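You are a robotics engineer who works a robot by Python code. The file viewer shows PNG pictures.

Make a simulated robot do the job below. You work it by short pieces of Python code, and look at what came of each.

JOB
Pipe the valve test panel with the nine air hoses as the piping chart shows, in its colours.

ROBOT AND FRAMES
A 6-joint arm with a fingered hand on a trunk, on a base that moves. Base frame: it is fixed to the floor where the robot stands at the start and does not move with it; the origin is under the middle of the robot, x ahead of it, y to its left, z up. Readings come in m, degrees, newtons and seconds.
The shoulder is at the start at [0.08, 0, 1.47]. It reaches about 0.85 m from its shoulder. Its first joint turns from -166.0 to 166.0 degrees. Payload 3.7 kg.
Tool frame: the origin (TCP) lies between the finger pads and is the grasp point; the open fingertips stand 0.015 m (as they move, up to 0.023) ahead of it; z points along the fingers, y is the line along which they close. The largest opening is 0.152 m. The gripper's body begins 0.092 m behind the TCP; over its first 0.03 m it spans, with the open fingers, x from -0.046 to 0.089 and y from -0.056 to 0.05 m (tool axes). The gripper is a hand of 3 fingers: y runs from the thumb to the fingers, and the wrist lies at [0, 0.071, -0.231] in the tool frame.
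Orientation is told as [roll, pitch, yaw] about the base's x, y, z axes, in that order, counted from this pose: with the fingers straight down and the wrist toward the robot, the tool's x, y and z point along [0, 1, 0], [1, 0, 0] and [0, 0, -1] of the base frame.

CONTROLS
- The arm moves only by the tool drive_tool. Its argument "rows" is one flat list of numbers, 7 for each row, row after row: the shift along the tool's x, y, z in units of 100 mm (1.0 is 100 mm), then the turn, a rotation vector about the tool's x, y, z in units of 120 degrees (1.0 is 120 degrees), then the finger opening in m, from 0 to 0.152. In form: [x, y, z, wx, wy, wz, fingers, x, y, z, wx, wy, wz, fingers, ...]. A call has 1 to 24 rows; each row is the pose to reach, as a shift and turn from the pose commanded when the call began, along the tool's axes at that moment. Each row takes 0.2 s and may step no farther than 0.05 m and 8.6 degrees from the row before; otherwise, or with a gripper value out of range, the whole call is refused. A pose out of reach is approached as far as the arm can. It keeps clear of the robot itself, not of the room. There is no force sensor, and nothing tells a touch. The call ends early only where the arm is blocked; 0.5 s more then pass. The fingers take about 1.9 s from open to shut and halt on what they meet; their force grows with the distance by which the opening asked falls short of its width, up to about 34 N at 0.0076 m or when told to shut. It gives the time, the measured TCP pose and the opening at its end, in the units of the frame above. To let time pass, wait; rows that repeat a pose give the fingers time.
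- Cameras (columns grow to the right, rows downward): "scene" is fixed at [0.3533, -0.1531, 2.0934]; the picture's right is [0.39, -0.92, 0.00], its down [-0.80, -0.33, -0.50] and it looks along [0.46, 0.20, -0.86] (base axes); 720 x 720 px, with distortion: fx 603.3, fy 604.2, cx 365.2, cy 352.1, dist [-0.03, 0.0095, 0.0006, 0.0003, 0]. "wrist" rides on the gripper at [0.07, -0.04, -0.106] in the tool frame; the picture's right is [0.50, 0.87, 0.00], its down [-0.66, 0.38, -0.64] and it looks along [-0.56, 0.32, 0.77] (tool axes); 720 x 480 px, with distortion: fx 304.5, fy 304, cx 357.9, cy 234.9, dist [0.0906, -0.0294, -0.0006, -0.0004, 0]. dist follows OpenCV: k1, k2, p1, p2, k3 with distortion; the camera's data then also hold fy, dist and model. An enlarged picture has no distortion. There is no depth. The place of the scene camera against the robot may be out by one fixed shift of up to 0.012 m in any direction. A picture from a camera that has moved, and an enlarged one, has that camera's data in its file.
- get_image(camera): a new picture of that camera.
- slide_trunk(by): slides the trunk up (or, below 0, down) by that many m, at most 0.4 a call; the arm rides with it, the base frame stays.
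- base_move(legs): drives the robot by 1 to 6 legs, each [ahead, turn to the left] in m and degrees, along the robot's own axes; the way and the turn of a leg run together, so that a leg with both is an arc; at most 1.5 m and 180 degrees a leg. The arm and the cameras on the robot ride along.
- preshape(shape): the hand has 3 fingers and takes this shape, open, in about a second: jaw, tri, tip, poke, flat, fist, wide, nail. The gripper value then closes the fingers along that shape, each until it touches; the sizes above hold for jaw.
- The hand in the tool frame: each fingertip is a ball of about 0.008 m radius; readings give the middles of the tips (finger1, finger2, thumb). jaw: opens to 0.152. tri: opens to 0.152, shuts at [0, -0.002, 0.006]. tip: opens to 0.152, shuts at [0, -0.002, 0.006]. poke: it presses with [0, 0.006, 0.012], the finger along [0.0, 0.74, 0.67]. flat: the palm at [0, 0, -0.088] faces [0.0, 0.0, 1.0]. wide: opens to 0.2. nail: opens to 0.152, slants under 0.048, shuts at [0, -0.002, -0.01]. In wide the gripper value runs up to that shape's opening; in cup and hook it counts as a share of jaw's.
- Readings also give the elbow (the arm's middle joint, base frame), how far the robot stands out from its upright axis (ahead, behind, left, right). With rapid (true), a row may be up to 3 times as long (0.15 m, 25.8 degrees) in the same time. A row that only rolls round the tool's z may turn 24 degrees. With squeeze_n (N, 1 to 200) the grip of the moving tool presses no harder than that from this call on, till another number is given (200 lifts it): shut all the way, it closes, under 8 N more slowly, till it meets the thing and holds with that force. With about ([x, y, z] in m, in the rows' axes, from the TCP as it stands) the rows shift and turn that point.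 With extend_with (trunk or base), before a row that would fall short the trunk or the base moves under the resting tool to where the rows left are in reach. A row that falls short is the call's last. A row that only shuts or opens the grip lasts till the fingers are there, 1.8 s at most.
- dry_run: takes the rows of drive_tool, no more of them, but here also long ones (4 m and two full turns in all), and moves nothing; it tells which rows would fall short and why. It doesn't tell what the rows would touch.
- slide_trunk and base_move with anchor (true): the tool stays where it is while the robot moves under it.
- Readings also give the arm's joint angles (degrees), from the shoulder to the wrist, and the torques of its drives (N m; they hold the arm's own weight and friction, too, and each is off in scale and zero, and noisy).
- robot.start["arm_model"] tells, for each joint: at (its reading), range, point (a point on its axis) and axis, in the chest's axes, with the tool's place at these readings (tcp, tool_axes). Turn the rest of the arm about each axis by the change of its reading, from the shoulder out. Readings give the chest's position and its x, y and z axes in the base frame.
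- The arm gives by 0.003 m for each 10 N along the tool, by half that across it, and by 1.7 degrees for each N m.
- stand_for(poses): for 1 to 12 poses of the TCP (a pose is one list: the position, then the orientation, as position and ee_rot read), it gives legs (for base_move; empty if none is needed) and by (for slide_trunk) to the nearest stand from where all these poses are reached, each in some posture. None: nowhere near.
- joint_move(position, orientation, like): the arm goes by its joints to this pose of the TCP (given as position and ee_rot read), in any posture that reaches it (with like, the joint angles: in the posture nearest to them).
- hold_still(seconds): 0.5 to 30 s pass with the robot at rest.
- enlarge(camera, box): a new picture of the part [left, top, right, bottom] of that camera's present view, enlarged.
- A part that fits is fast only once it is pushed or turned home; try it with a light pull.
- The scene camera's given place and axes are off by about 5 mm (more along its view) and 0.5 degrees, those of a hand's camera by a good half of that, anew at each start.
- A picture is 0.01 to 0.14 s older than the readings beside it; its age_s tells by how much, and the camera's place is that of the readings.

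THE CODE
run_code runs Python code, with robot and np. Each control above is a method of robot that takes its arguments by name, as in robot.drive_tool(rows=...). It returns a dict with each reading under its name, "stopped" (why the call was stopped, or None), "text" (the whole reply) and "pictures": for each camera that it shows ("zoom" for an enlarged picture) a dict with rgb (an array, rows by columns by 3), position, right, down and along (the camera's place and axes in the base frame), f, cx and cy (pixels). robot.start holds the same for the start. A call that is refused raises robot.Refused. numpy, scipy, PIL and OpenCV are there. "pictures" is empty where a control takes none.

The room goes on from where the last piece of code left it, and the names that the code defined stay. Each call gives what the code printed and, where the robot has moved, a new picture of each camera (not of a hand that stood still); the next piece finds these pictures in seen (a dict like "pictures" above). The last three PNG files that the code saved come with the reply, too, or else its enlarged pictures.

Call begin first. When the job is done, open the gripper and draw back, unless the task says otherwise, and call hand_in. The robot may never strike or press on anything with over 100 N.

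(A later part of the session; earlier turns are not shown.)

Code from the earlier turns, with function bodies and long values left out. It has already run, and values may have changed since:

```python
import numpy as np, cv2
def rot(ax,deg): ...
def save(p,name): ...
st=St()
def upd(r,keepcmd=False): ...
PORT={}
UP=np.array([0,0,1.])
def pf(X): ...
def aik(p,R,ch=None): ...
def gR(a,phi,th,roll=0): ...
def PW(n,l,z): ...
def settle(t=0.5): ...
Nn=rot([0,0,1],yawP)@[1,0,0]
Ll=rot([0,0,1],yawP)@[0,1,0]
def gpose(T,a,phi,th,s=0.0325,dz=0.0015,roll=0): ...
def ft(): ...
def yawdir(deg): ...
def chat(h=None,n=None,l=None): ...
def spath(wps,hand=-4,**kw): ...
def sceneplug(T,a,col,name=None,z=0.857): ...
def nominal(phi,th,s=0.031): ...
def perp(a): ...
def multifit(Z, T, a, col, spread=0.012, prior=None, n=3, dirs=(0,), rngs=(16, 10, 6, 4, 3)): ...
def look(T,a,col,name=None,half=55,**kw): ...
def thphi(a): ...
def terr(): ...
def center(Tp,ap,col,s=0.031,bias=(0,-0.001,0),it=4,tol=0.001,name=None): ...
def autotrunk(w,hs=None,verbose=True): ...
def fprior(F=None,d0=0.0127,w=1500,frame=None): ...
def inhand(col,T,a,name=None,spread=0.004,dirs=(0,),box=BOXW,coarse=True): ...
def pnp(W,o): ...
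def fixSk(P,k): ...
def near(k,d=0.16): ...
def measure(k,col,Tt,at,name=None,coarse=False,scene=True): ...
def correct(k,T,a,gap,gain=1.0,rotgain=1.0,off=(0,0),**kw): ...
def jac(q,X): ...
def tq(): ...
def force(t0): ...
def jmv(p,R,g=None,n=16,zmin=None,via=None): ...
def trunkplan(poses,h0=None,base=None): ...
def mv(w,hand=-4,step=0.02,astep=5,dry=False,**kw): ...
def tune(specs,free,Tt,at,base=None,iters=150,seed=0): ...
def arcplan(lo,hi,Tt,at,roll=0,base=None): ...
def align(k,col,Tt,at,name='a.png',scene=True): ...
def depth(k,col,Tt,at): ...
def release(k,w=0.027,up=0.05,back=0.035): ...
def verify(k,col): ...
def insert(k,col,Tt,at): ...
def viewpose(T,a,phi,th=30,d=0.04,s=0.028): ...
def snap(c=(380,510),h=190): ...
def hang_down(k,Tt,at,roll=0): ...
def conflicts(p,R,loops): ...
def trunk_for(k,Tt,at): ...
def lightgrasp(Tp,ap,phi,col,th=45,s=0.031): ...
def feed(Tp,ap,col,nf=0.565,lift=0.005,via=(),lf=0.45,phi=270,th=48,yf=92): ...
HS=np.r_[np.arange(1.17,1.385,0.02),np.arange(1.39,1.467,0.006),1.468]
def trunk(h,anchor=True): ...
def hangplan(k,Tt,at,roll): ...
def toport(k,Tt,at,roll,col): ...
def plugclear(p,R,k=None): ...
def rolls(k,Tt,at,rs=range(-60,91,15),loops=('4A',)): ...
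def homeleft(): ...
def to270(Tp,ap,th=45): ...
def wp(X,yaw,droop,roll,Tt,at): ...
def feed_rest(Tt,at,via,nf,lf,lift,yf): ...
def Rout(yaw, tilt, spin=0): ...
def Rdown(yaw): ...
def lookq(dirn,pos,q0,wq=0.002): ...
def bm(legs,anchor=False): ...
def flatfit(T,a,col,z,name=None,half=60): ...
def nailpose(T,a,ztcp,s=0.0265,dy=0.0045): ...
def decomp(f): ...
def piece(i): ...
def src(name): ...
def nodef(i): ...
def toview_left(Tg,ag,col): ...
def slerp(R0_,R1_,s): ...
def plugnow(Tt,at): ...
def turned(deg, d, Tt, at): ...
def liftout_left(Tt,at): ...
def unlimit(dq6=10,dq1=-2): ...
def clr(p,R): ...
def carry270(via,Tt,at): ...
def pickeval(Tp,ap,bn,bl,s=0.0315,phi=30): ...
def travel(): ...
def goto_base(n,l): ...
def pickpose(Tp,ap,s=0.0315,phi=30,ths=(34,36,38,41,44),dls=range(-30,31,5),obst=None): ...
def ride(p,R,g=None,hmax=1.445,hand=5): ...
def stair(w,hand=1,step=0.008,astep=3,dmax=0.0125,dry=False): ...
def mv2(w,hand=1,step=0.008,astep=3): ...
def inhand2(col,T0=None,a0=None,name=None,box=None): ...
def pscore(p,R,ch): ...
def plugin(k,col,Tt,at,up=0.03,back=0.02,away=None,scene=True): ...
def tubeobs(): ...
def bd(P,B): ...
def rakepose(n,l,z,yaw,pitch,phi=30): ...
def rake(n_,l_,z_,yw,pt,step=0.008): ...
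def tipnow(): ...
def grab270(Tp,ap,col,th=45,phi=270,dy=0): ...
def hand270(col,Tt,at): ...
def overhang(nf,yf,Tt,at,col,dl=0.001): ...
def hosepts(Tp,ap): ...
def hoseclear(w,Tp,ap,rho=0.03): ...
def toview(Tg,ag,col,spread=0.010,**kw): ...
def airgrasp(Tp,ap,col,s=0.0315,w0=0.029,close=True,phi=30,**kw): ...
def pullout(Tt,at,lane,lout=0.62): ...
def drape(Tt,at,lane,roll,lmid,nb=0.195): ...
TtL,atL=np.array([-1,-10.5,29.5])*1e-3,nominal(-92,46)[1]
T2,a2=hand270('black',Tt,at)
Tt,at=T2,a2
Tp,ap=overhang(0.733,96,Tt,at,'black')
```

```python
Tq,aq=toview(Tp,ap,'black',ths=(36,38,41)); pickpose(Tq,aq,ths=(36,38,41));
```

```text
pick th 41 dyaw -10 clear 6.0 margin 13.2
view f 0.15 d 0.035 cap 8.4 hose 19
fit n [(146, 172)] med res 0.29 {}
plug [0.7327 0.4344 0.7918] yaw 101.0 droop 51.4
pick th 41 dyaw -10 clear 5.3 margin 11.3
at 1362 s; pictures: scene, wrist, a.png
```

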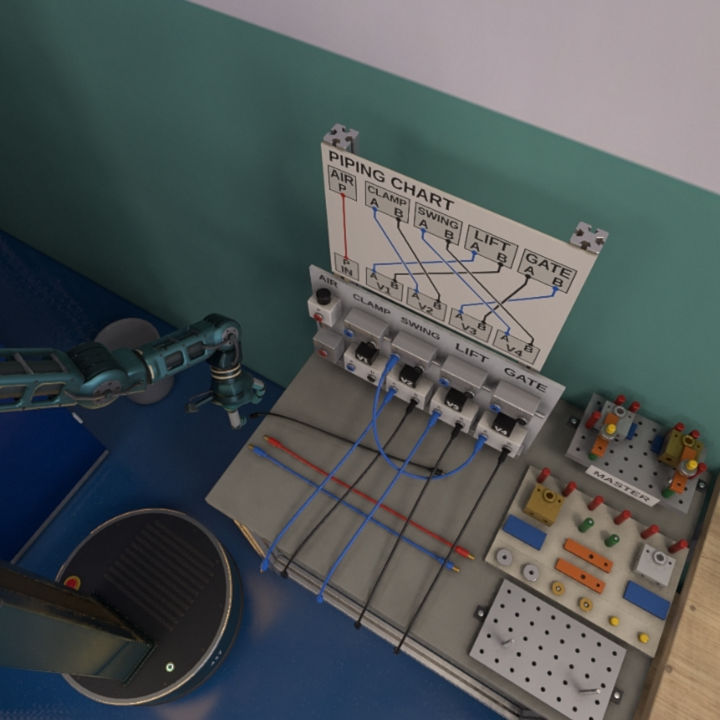

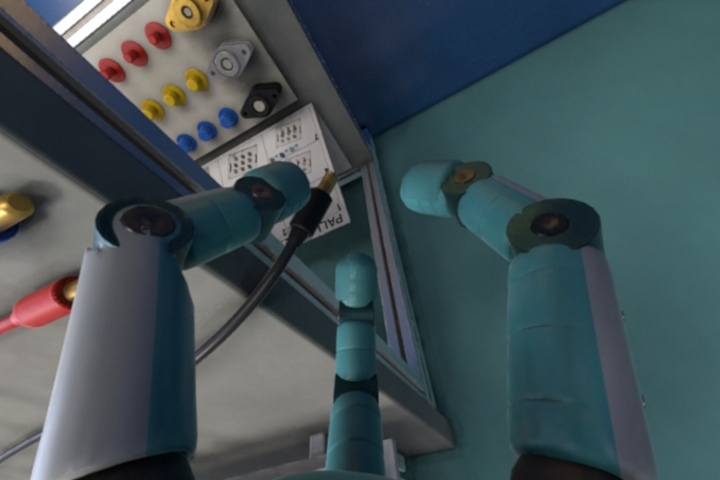

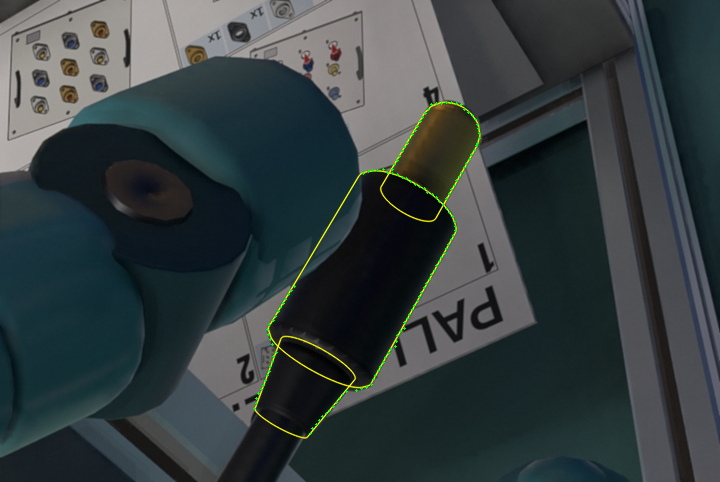

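```python
Tp,ap=Tq,aq
Tt,at=airgrasp(Tp,ap,'black',ths=(36,38,41))
print(st.q,st.r['chest position'])
```

```text
pick th 41 dyaw -10 clear 5.3 margin 11.3
mv: clear 6 cap 13.2 [(0, 4, 1.432, 10), (3, 6, 1.408, 10)]
fit n [(121, 153)] med res 0.31 {}
  centre err [ 0.221  -0.1998 -0.2853] (40.4, 21.1) track [ 1.024   0.6059 -0.0496]
s 17.0 up 15.6 left -4.6 d 16.3 | s 39.4 up -11.3 left -18.3 d 21.5 | s 35.9 up -6.5 left 20.5 d 21.5
('rho', array([13.8, 14.4, 13.8]), 'z', array([4.8, 4.7, 5.3]), 'w', 0.013, 'h', array([-33. , -32.1, -32.7]))
  T_t [11.6  4.7 32.5] (25.7, 18.7) [46, 62, 42]
s 24.5 up 13.0 left -2.0 d 13.1 | s 34.5 up -7.7 left -10.1 d 12.7 | s 32.1 up -3.6 left 13.7 d 14.2
[ 13.4  39.1   0.   32.6 -30.4 -99.8 -44. ] [0.3359, 0.553, 1.4099]
at 1369 s; pictures: scene, wrist, a.png, b.png
```

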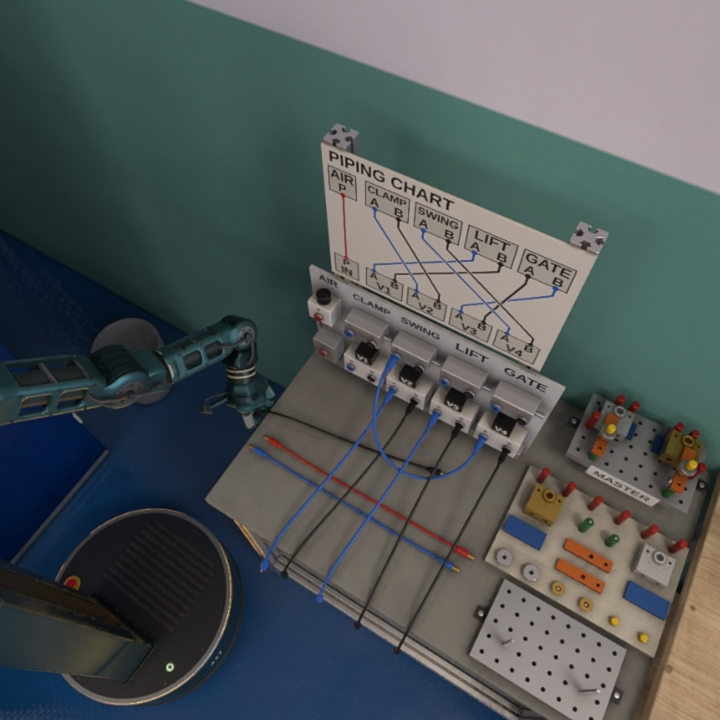

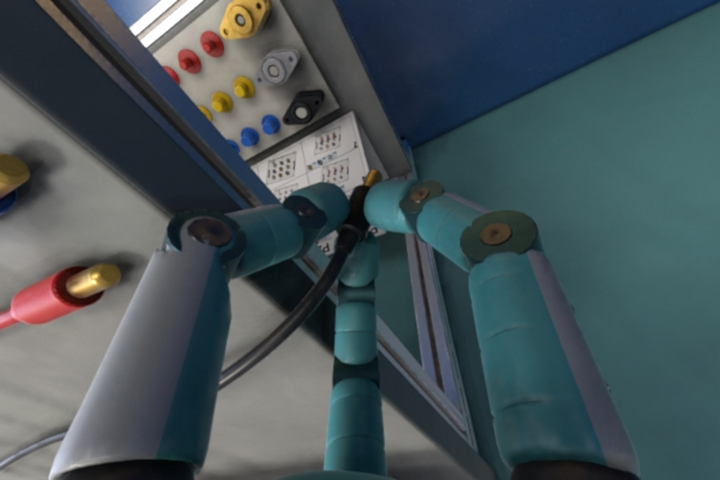

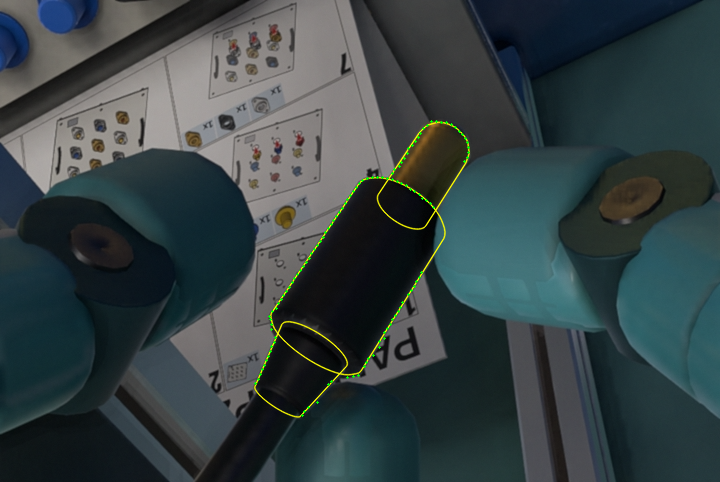

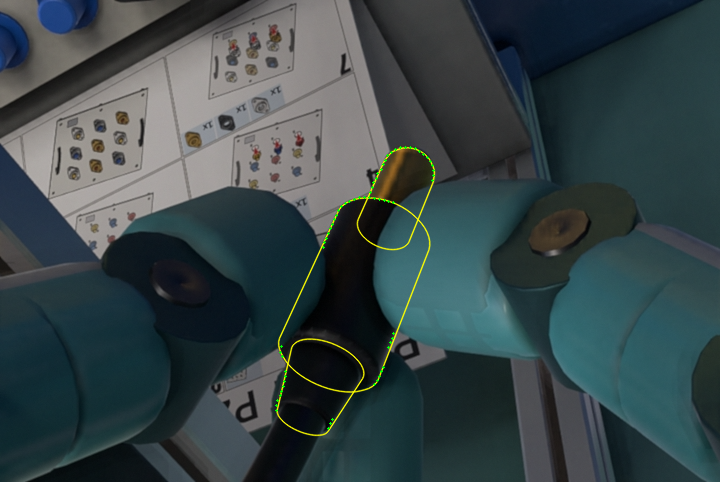

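```python
def pullout(Tt,at,lane,lout=0.63,nn=(0.01,0.03,0.74,0.81)):
    by=1.468-st.r['chest position'][2]
    if by>0.008: upd(robot.slide_trunk(by=float(by)))
    unlimit(8,-3)
    T,y,dr=plugnow(Tt,at); print(T,y,dr)
    S=[[T[0]+nn[0],0.52,max(0.85,T[2]+0.02),72,30,0],[T[0]+nn[1],lout,0.97,55,0,0],[nn[2],lout,1.16,35,-22,0],[nn[3],0.45,1.34,8,-18,0],[0.81,lane,1.34,0,-10,0]]
    F=[[.01,.01,.01,10,15,20],[.03,.02,.02,15,15,20],[.03,.03,.02,15,15,25],[.01,.03,.01,15,12,30],[0,0,0,3,8,25]]
    w=tune(S,F,Tt,at); mv(w,dry=True); ims=[]
    mv(w[:2],step=0.018,astep=5); ims.append(snap())
    mv(w[2:3],step=0.02,astep=5); ims.append(snap())
    mv(w[3:],step=0.018,astep=5); settle(1); ims.append(snap()); print(ft()[:6])
    save(np.hstack(ims),'a.png')
pullout(Tt,at,0.245,lout=0.66,nn=(0.03,0.07,0.88,0.87))
bm([[-0.24,0]]); settle(3)
```

```text
unlimit [27, 29, 32, 35] [0.778  0.433  0.8746]
[0.7788 0.4437 0.8415] 93.91105094788857 68.1358780759152
tuned 10.7
[[  0.81   0.52   0.86  62.19  20.71  -8.33]
 [  0.86   0.66   0.97  51.66  -1.42 -11.13]
 [  0.87   0.64   1.17  24.98 -20.51   1.73]
 [  0.87   0.46   1.34  -0.42 -30.    -5.45]
 [  0.81   0.24   1.34  -3.   -18.    25.  ]]
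mv: clear 39 cap 10.2 [(0, 56, 1.42, 7)]
('rho', array([13.7, 12.2, 12.1]), 'z', array([4.4, 5.9, 5.7]), 'w', 0.0117)
base [0.0181 0.6042 1.4409] [0.104, 0.5958, -10.3] None tcp [0.5423 0.26   1.3334]
at 1394 s; pictures: scene, wrist, a.png
```

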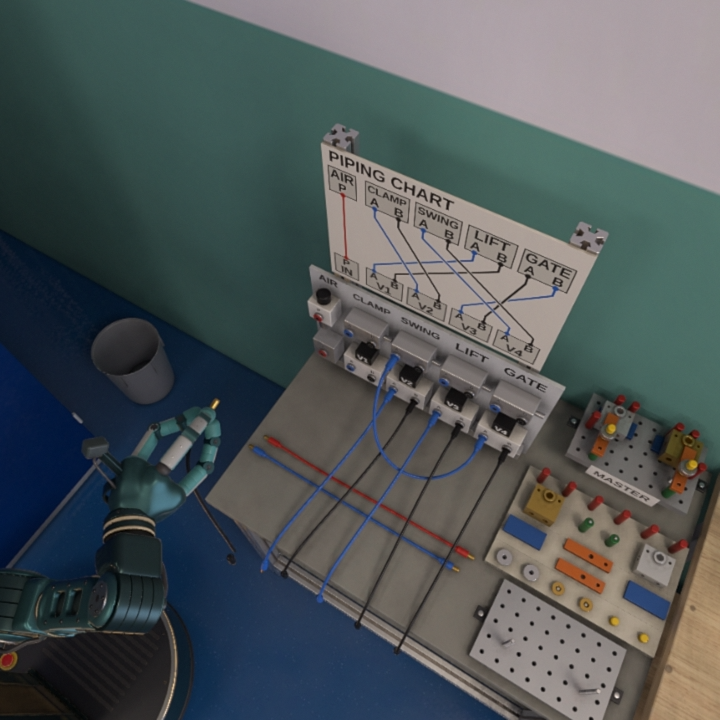

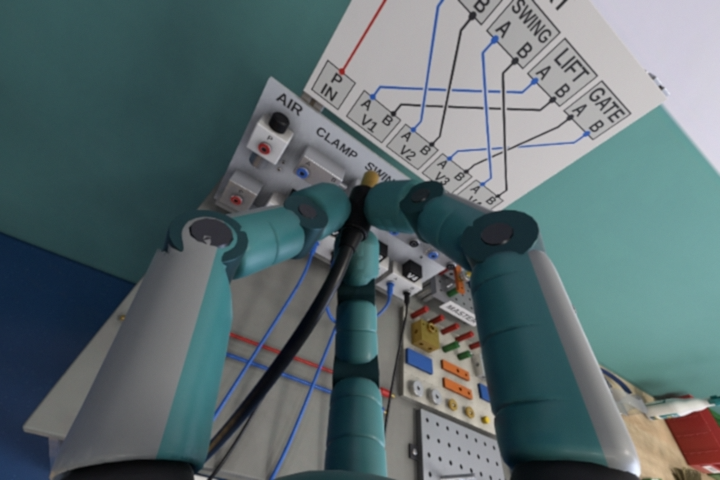

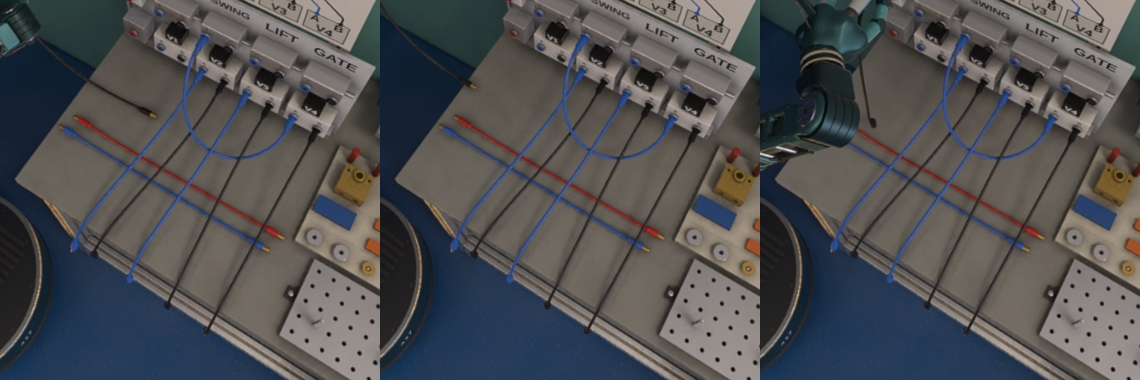

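```python
drape(Tt,at,0.25,-20,0.27,nb=0.215)
Tt,at=inhand2('black',Tt,at,'c.png')
rolls('1B',Tt,at,rs=range(-70,-39,10))
mv([wp(PW(0.84,0.26,0.97),0,0,-55,Tt,at),wp(PORT['1B']-Nn*0.03,0,0,-55,Tt,at)],step=0.014,astep=4,hand=8); settle()
print(plugin('1B','black',Tt,at,away=Ll*0.06+UP*0.05-Nn*0.02))
```

```text
[35, 28, 22, 17, 11]
base [0.2176 0.5985 1.4686] [0.3009, 0.5611, -10.6] None tcp [0.6674 0.2695 1.072 ]
('rho', array([13.7, 12.6, 11.8]), 'z', array([4.4, 4.8, 4.8]), 'w', 0.0125)
  T_t [ 6.9  3.3 33.7] (13.0, 21.5) [-36, 72, 65, 73]
s 27.2 up 11.7 left 4.2 d 12.4 | s 31.7 up -3.3 left -12.2 d 12.7 | s 30.9 up -10.4 left 7.2 d 12.6
 roll -70 plug 21 2A box 8 kin 39 {}
 roll -60 plug 17 2A box 8 kin 42 {}
 roll -50 plug 14 2A box 8 kin 39 {}
 roll -40 plug 9 2A box 8 kin 34 {}
mv: clear 42 cap 11.7 [(0, 17, 1.45, 9), (16, 19, 1.37, 30)]
  trunk for 1B 1.23 28 [ 42.  41.   0.  66.  26. -71. -31.]
fit n [(80, 142)] med res 0.44 {}
  1B tip n-31.9 l-2.02 z0.72 yaw -5.4 pitch -2.0 | hand [ 4.9  2.4 32.9] (7.5, 26.0) edges [78, 38] ['CA', 'CB', '1A', '1B'] [0.1 0.8 0.3]
  1B tip n-12.4 l-0.53 z-0.68 yaw 0.1 pitch 0.7 | hand [ 4.9  2.7 32.9] (7.8, 30.9) edges [79, 38] ['CA', 'CB', '1A', '1B'] [0.  2.3 0.4]
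  1B tip n-6.8 l0.55 z0.63 yaw -0.3 pitch 0.2 | hand [ 4.8  2.9 32.8] (7.7, 34.8) edges [76, 37] ['CA', 'CB', '1A', '1B'] [0.4 0.1 1.6]
  cmd:arm/force 7.0:6.1/4N 12.0:10.2/5N 18.0:11.9/11N 20.5:16.0/10N 23.0:16.5/12N 25.0:16.8/14N 12.3:15.7/-4N SEATED
  verify 1B [16.2  0.5 -0. ] 40
True
at 1451 s; pictures: scene, wrist, c.png, a.png, b.png
```

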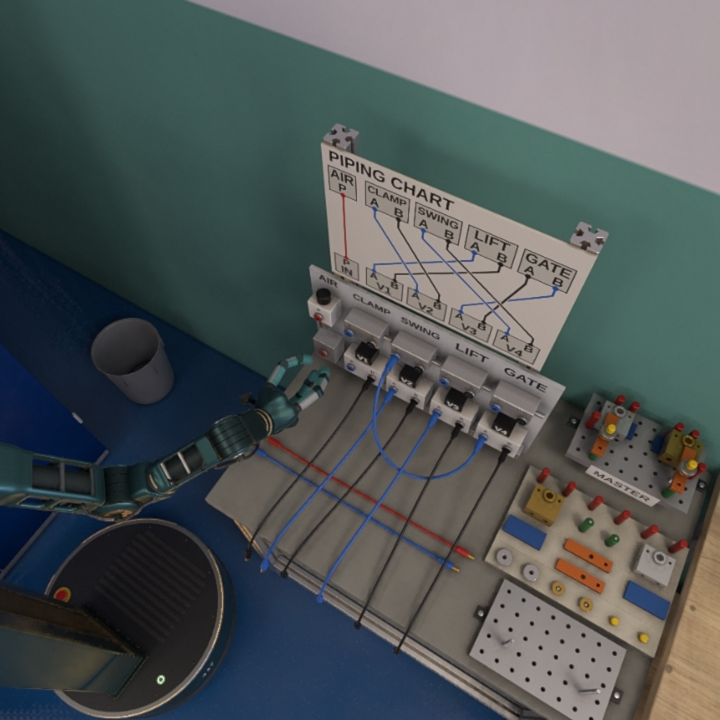

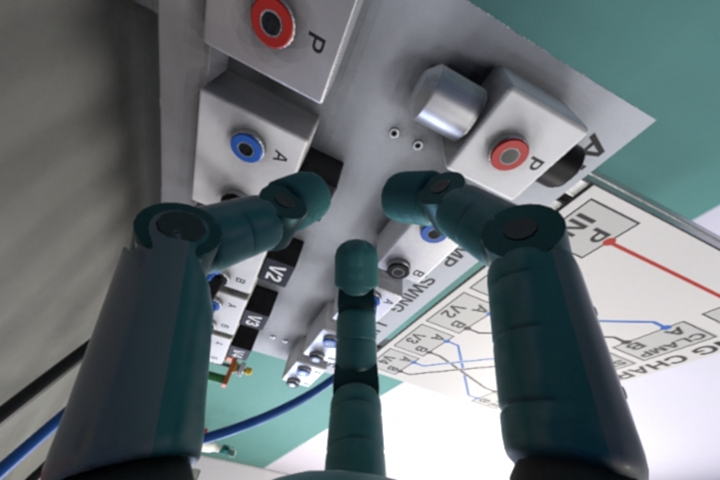

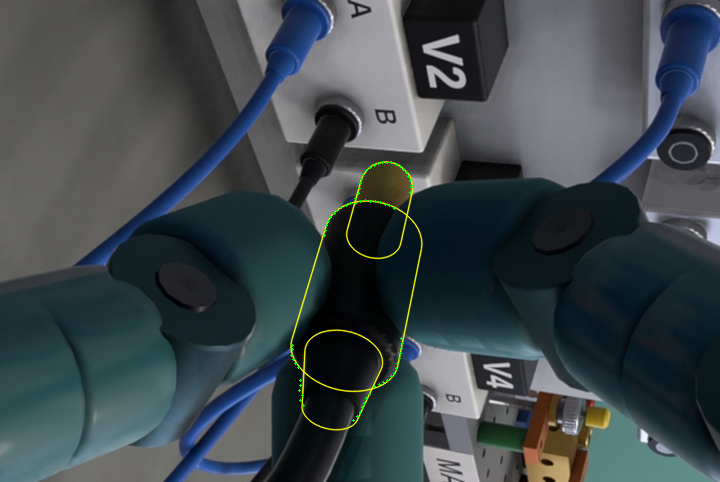

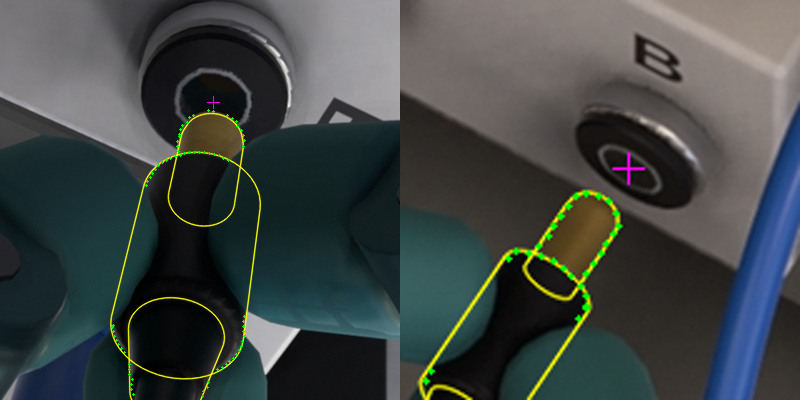

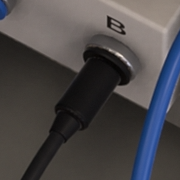

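```python
mv([(PW(0.72,0.42,1.07),gR(yawdir(-5),30,25),0.026)],step=0.025,astep=6); trunk(1.468)
goto_base(0.195,0.275)
mv([(PW(0.66,0.22,1.06),gR(yawdir(10),30,25),0.026)],step=0.03,astep=7)
Tp,ap=sceneplug(PW(0.655,0.369,0.857),Ll,'blue')
Tr,ar=sceneplug(PW(0.69,0.352,0.857),Ll,'red')
for dy in (-10,-18):
    a_=rot(UP,dy)@ap; p,R=gpose(Tp,a_,270,45,s=0.031,dz=0.0045); print(dy,clr(p,R),[round(pscore(p,R,chat(h))[0]) for h in (1.3,1.35,1.4,1.44,1.468)])
for dr,l_,z_,yw in ((0,0.42,0.868,85),(0,0.452,0.866,92),(12,0.45,0.845,95),(33,0.444,0.816,95),(53,0.431,0.792,95)):
    p,R,_=wp(PW(0.60,l_,z_),yw,dr,0,TtL,atL); print(dr,round(max(pscore(p,R,chat(h))[0] for h in HS)))
```

```text
base [0.0885 0.6014 1.4701] [0.1742, 0.5829, -10.5] None tcp [0.5917 0.4248 1.0687]
travel [[0.59, 0.44, 1.06], [0.59, 0.48, 1.03], [0.59, 0.52, 1.01], [0.58, 0.55, 1.0], [0.56, 0.58, 0.99]]
base [0.1087 0.2773 1.4703] [0.1476, 0.2605, -3.6] None tcp [0.5786 0.3119 0.9883]
base [0.1994 0.2835 1.4703] [0.2307, 0.2561, -3.7] None tcp [0.6688 0.319  0.9855]
fit n [(44, 56)] med res 0.42 {}
scene plug [0.6557 0.3689 0.857 ] [ 0.0328  0.9995 -0.0005]
fit n [(41, 57)] med res 0.41 {}
scene plug [0.6898 0.3531 0.857 ] [ 0.0302  0.9995 -0.0004]
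-10 {'fing': 1, 'palm': 63, 'wrist': 82, 'cam': 113} [11, 12, 13, 15, -99]
-18 {'fing': 1, 'palm': 63, 'wrist': 82, 'cam': 113} [18, 19, 20, 21, 21]
0 16
0 16
12 21
33 32
53 40
at 1478 s; pictures: scene, wrist, 2287_zoom.png, 2289_zoom.png
```

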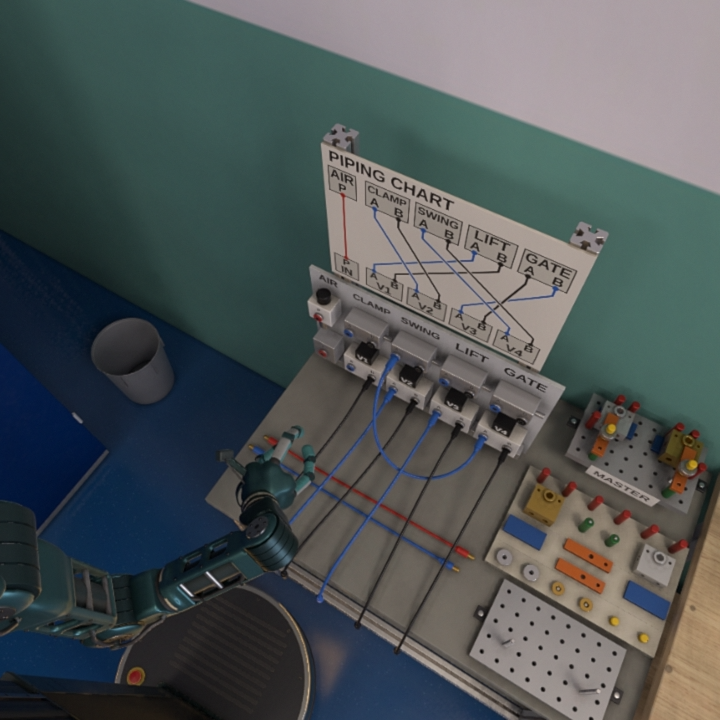

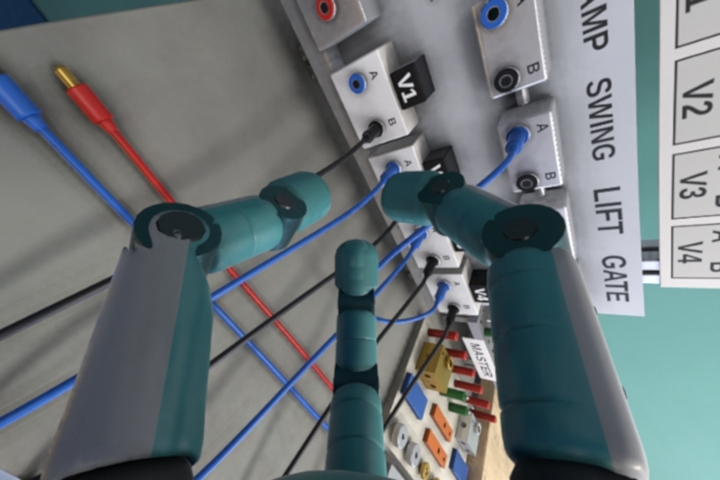

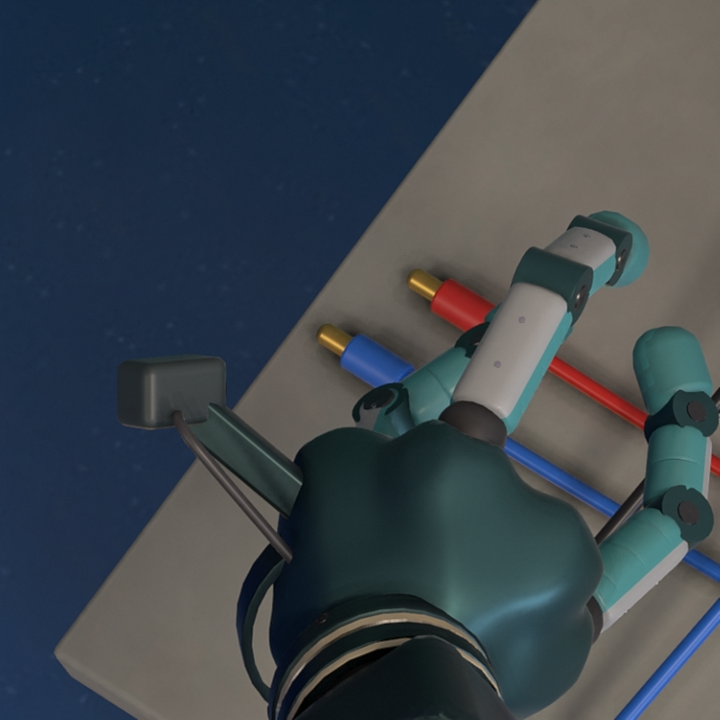

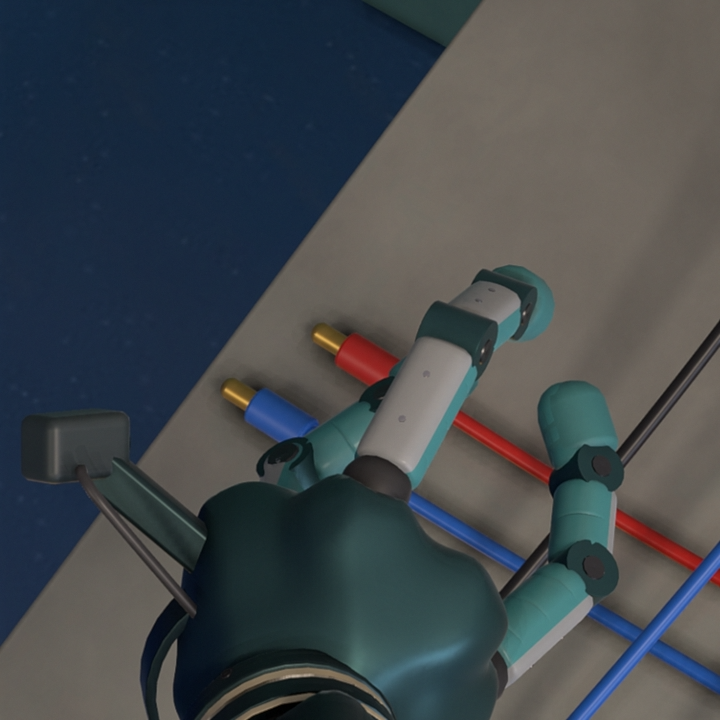

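```python
to270(Tp,rot(UP,-15)@ap)
Tt,at=grab270(Tp,ap,'blue',dy=-16)
carry270([(0.64,0.41,0.868,84),(0.60,0.452,0.866,93)],Tt,at)
T2,a2=hand270('blue',Tt,at)
```

```text
jmv {'m': 9.3, 'jump': 2.9, 'hand': 113.0, 'arm': 203.0, 'q': [25.0, 9.0, 0.0, 81.0, 85.0, -94.0, 90.0], 'q5': 93.8} z [1.05 1.03 1.01 1.   0.99 0.99] n [0.66 0.67 0.68 0.68 0.67 0.66]
fit n [(79, 161)] med res 0.27 {}
plug [0.6566 0.3676 0.8566] yaw 89.3 droop 1.4
down 0.0 [ 8.   9.6 31.6] F [-0.  -0.3 -0.7]
shut ('rho', array([15.5, 14.8,  7.3]), 'z', array([4.1, 5.2, 4.6]), 'w', 0.0118, 'h', array([ 9.8,  9.9, 20.2])) F [-0.7 -1.2 -3.1]
('rho', array([15.4, 12.9,  6.6]), 'z', array([5.1, 5.1, 4.3]), 'w', 0.0094)
fit n [(60, 141)] med res 0.25 {}
[ 0.712  -9.9748 29.2966] [ -5.165  -10.2738  31.0908] (40.8, -101.1)
s 33.5 up 3.0 left -14.5 d 14.8 | s 29.7 up 4.0 left 9.7 d 10.5 | s 23.3 up 14.5 left -2.4 d 14.7
at 1494 s; pictures: scene, wrist, a.png, b.png
```

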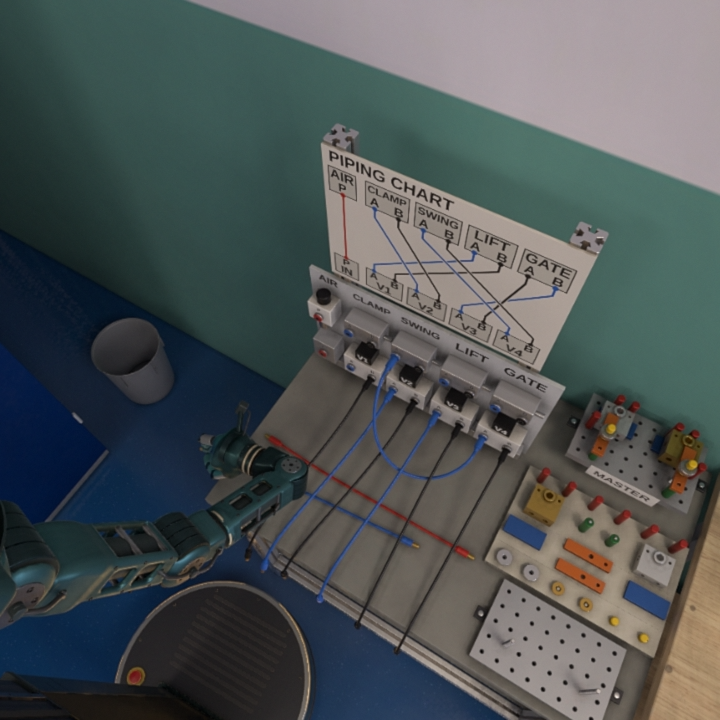

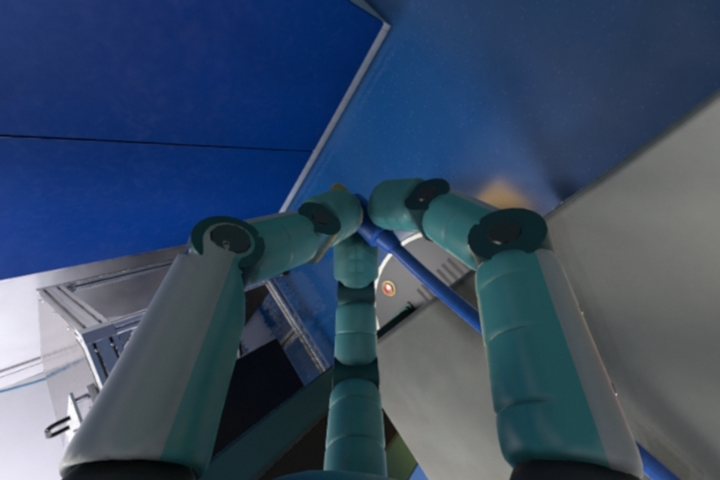

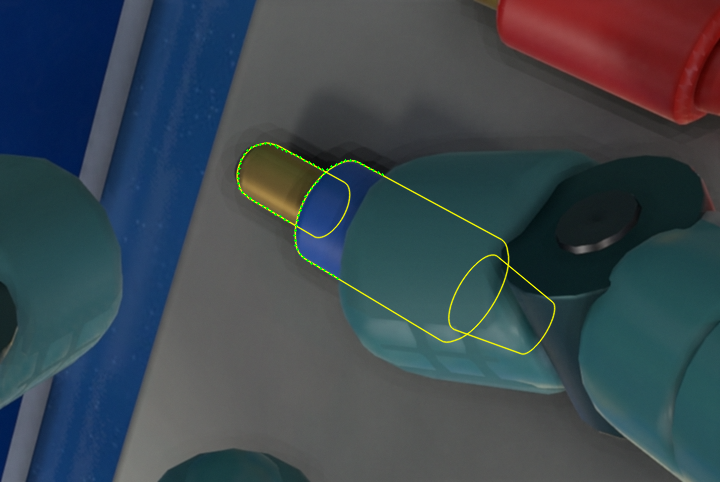

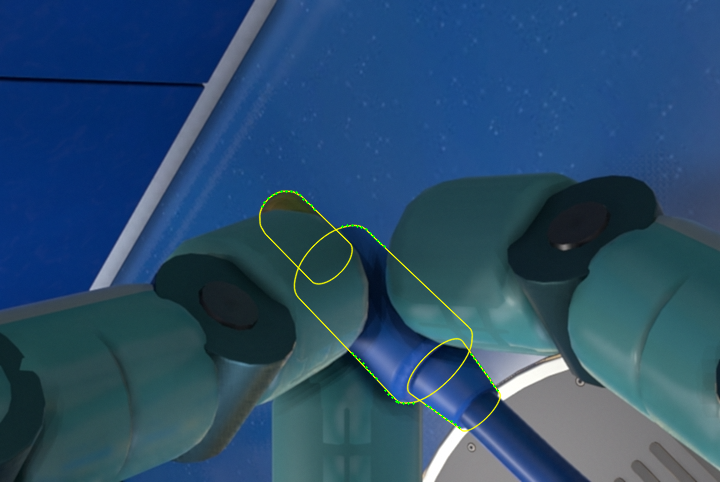

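```python
Tt,at=T2,a2
def reorient(Tp,ap,Tt,at):
    n_=pf(Tp)[0]
    w=[(st.cp+Ll*0.04+UP*0.015,rot(Nn,8)@st.cR,None),wp(PW(n_,0.58,0.93),90,15,0,Tt,at)]
    print('hose',hoseclear(w,Tp,ap,0.025)); mv(w,step=0.02,astep=5,hand=5); trunk(1.468)
    w,e=jmv(PW(n_+0.02,0.55,0.97),Rout(45,45),0.045); hc=hoseclear(w,Tp,ap); print('hose',hc); assert hc>20
    spath(w,step=0.04,astep=8,hand=20,quiet=True)
Tp,ap=overhang(0.603,95,Tt,at,'blue')
reorient(Tp,ap,Tt,at)
Tq,aq=toview(Tp,ap,'blue',ths=(36,38,41)); pickpose(Tq,aq,ths=(36,38,41));
```

```text
fit n [(176, 187)] med res 0.35 {}
plug [0.6025 0.4357 0.7913] yaw 97.0 droop 53.5
hose 32
jmv {'m': 10.2, 'jump': 2.3, 'hand': 135.0, 'arm': 195.0, 'q': [-29.0, 5.0, 0.0, 105.0, 1.0, -105.0, -11.0], 'q5': 70.1} z [0.94 0.94 0.94 0.95 0.96 0.97] n [0.61 0.62 0.64 0.64 0.64 0.62]
hose 119
pick th 38 dyaw -5 clear 5.9 margin 9.4
view f 0.35 d 0.035 cap 6.6 hose 15
fit n [(108, 176)] med res 0.17 {}
plug [0.606  0.4346 0.7907] yaw 96.9 droop 53.2
pick th 38 dyaw -5 clear 4.4 margin 10.0
at 1517 s; pictures: scene, wrist, b.png, a.png
```

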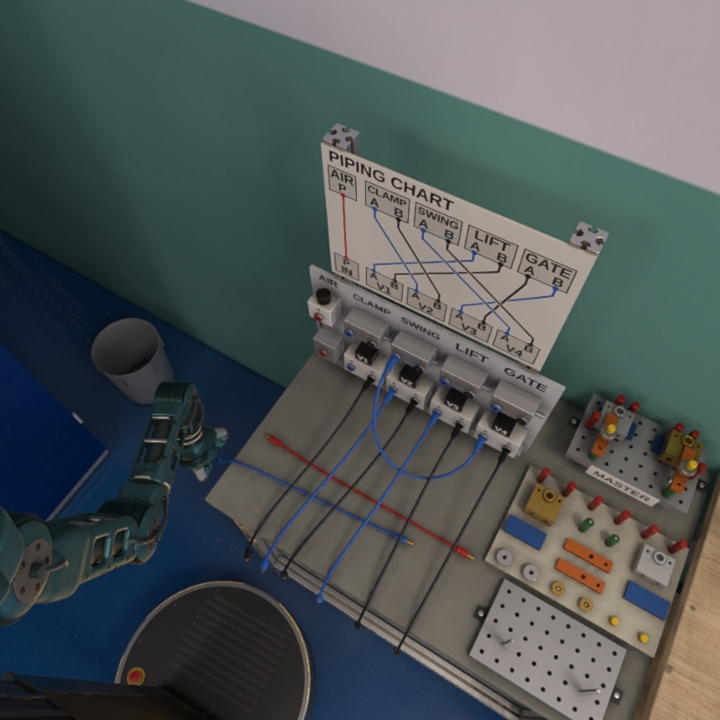

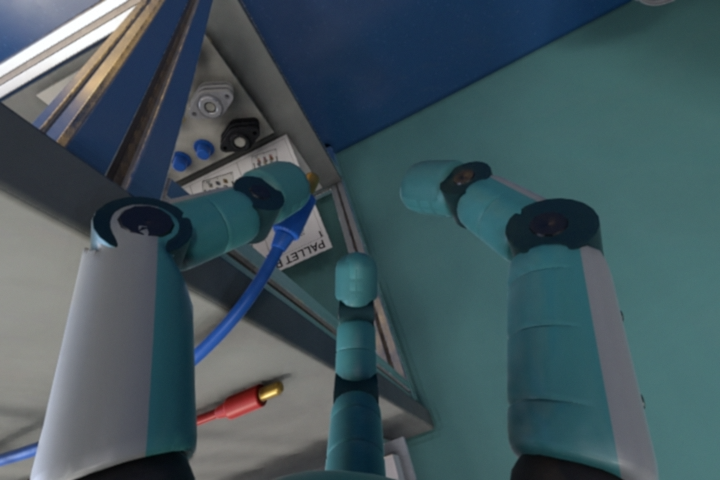

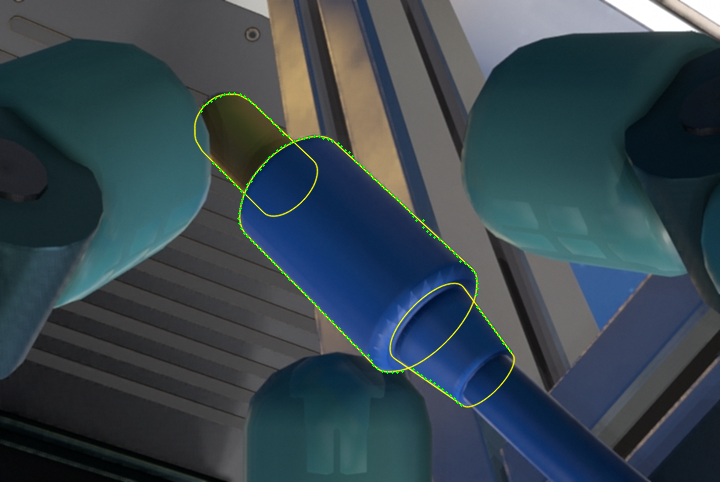

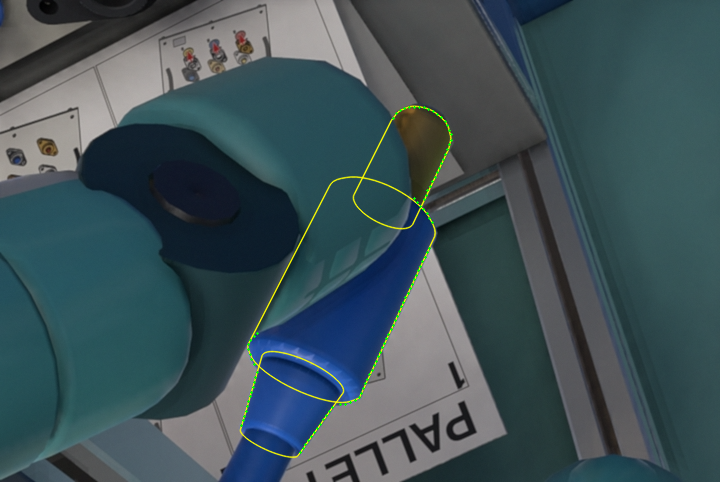

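```python
Tp,ap=Tq,aq
Tt,at=airgrasp(Tp,ap,'blue',ths=(36,38,41))
print(st.q,st.r['chest position'])
```

```text
pick th 38 dyaw -5 clear 4.4 margin 10.0
stair clear 5 [(1.469, 6), (1.469, 6), (1.469, 6), (1.469, 6), (1.469, 6), (1.469, 8), (1.469, 10)]
fit n [(125, 149)] med res 0.36 {}
  centre err [ 0.2518 -0.3155  0.618 ] (38.2, 25.6) track [0.589  0.7638 0.3996]
s 18.5 up 17.0 left -3.6 d 17.4 | s 38.4 up -10.3 left -20.1 d 22.6 | s 37.8 up -8.2 left 19.5 d 21.2
('rho', array([ 9.7, 15.3, 12.9]), 'z', array([5.1, 6.3, 6.4]), 'w', 0.0118, 'h', array([-32.9, -33.7, -33.8]))
  T_t [ 8.3  6.1 34.6] (25.7, 29.4) [64, 62, 58]
s 26.9 up 12.3 left 1.1 d 12.3 | s 33.6 up -4.6 left -11.6 d 12.5 | s 32.7 up -2.8 left 12.4 d 12.7
[ -18.9   33.3    0.    28.5   -6.6 -102.1   -7.2] [0.2316, 0.2536, 1.4735]
at 1522 s; pictures: scene, wrist, a.png, b.png
```

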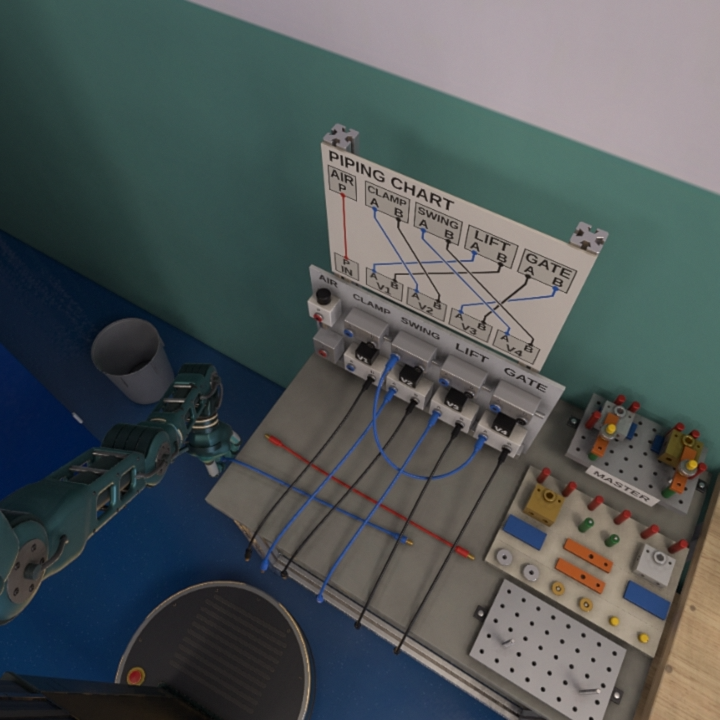

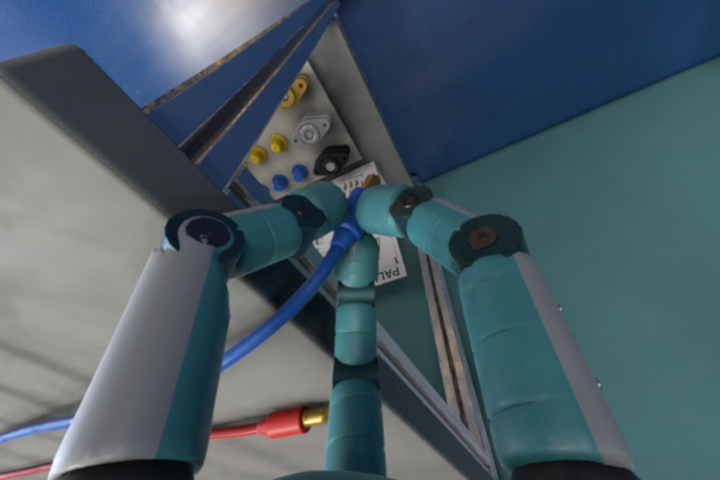

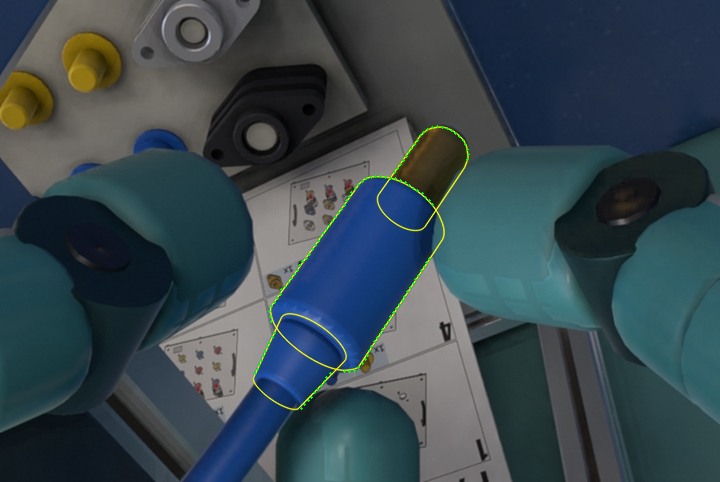

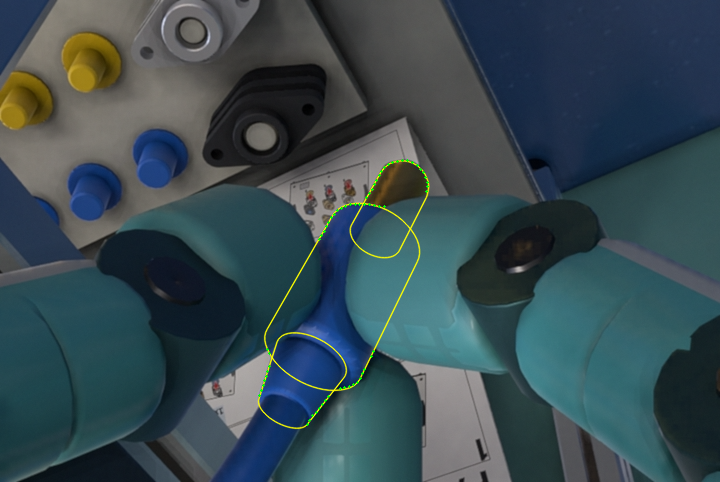

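```python
pullout(Tt,at,0.30,lout=0.70,nn=(0.01,0.03,0.70,0.80))
bm([[-0.24,0]]); settle(2)
drape(Tt,at,0.29,-10,0.30,nb=0.195)
Tt,at=inhand2('blue',Tt,at,'c.png')
rolls('1A',Tt,at,rs=range(-70,51,15))
```

```text
unlimit [12, 17, 23, 30] [0.63   0.4495 0.814 ]
[0.6343 0.4615 0.7802] 82.56746035124499 61.47560714874925
tuned 20.5
[[  0.64   0.52   0.85  71.58  15.    -3.76]
 [  0.67   0.7    0.97  51.03   7.4    1.61]
 [  0.69   0.69   1.17  36.83 -24.3   -1.62]
 [  0.8    0.43   1.34  17.96 -25.08  17.58]
 [  0.81   0.3    1.34   3.   -18.    25.  ]]
mv: clear 32 cap 15.4 [(0, 57, 1.468, 13)]
('rho', array([ 9.8, 15.2, 12.9]), 'z', array([4.4, 4.8, 5.1]), 'w', 0.0121)
base [-0.048   0.2642  1.4658] [-0.0144, 0.2702, -3.5] None tcp [0.5353 0.2775 1.3353]
[44, 38, 35, 25, 15]
base [0.1931 0.2829 1.4653] [0.2345, 0.2557, -3.7] None tcp [0.6608 0.3029 1.0746]
('rho', array([ 9.3, 15.2, 13. ]), 'z', array([5.5, 4.8, 4.9]), 'w', 0.0122)
  T_t [ 6.   4.9 35.4] (21.6, 31.3) [53, 21, 38, 54]
s 27.2 up 12.1 left 3.8 d 12.7 | s 34.1 up -1.2 left -12.4 d 12.4 | s 33.9 up -4.5 left 11.2 d 12.1
 roll -70 plug 28 1B box 8 kin 51 {}
 roll -55 plug 23 1B box 8 kin 51 {}
 roll -40 plug 17 1B box 8 kin 53 {}
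 roll -25 plug 10 1B box 8 kin 52 {}
 roll -10 plug 5 1B box 8 kin 50 {}
 roll 5 plug 5 1B box 8 kin 46 {}
 roll 20 plug 10 1B box 8 kin 43 {}
 roll 35 plug 18 1B box 8 kin 40 {}
 roll 50 plug 16 1B box 8 kin 35 {}
at 1560 s; pictures: scene, wrist, a.png, c.png
```

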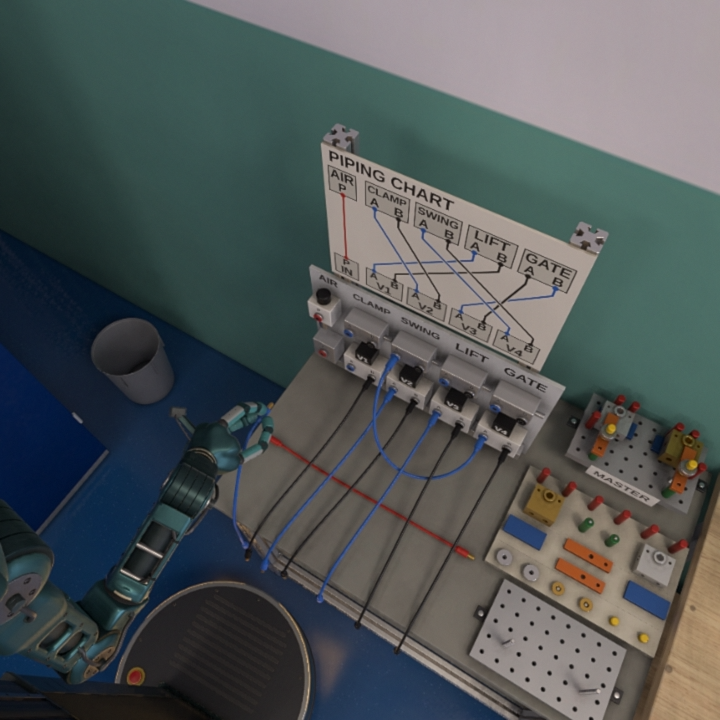

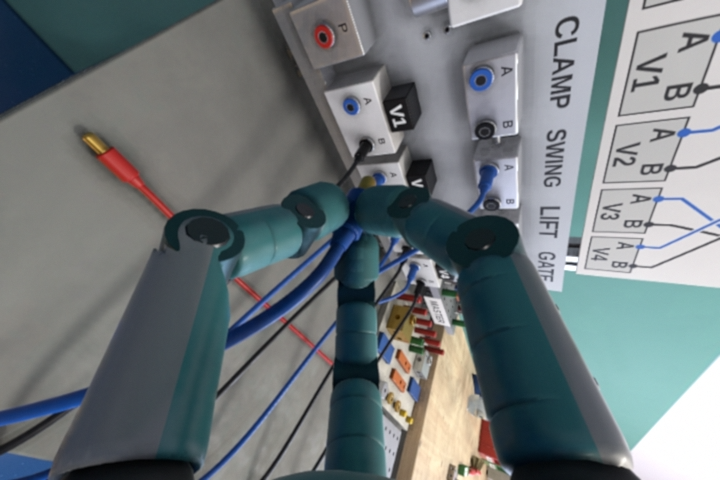

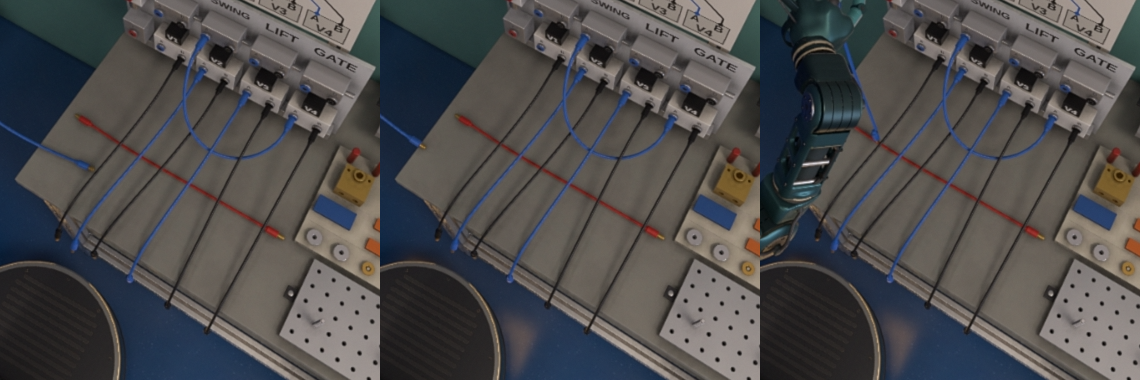

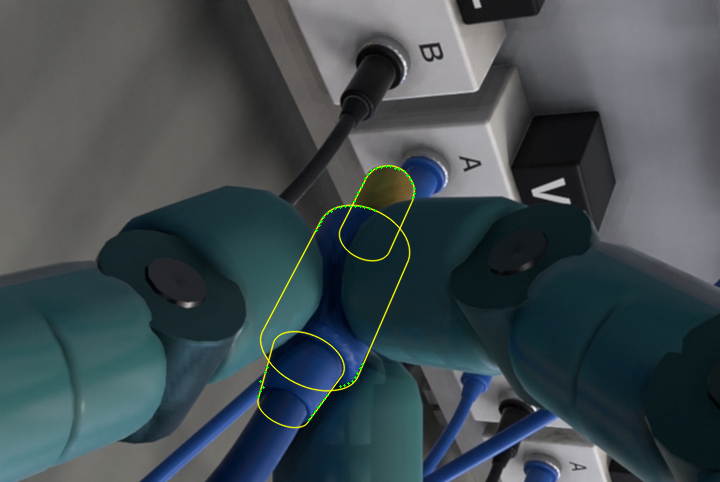

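```python
mv([wp(PW(0.77,0.335,1.01),0,0,-35,Tt,at),wp(PW(0.84,0.29,0.965),0,0,-50,Tt,at),wp(PORT['1A']-Nn*0.03,0,0,-50,Tt,at)],step=0.014,astep=4,hand=8); settle()
print(plugin('1A','blue',Tt,at,away=Ll*0.03+UP*0.06-Nn*0.03))
```

```text
trunk for 1A 1.465 31 [  2.  22.   0.  56.  -9. -43.  28.]
fit n [(73, 153)] med res 0.45 {}
  1A tip n-31.1 l-2.26 z0.69 yaw -1.7 pitch -1.1 | hand [ 4.9  4.4 35.8] (19.9, 33.0) edges [72, 38] ['1A'] [-0.4  1.   0.3]
  1A tip n-10.9 l0.97 z-0.44 yaw 0.3 pitch 0.6 | hand [ 5.3  4.4 35.1] (20.4, 33.3) edges [74, 39] ['P', '1A'] [0.7 1.4 0.1]
  1A tip n-5.6 l0.10 z0.01 yaw 0.3 pitch 0.2 | hand [ 5.4  4.5 35.2] (20.7, 32.7) edges [70, 39] ['P', '1A'] [0.4 0.2 1.3]
  cmd:arm/force 7.0:4.6/4N 12.0:9.9/6N 18.0:12.0/12N 20.5:12.1/14N 23.0:15.6/15N 11.1:14.8/-1N 9.1:15.0/-6N SEATED
  verify 1A [13.5 -0.4 -0. ] 43
True
at 1586 s; pictures: scene, wrist, a.png, b.png
```

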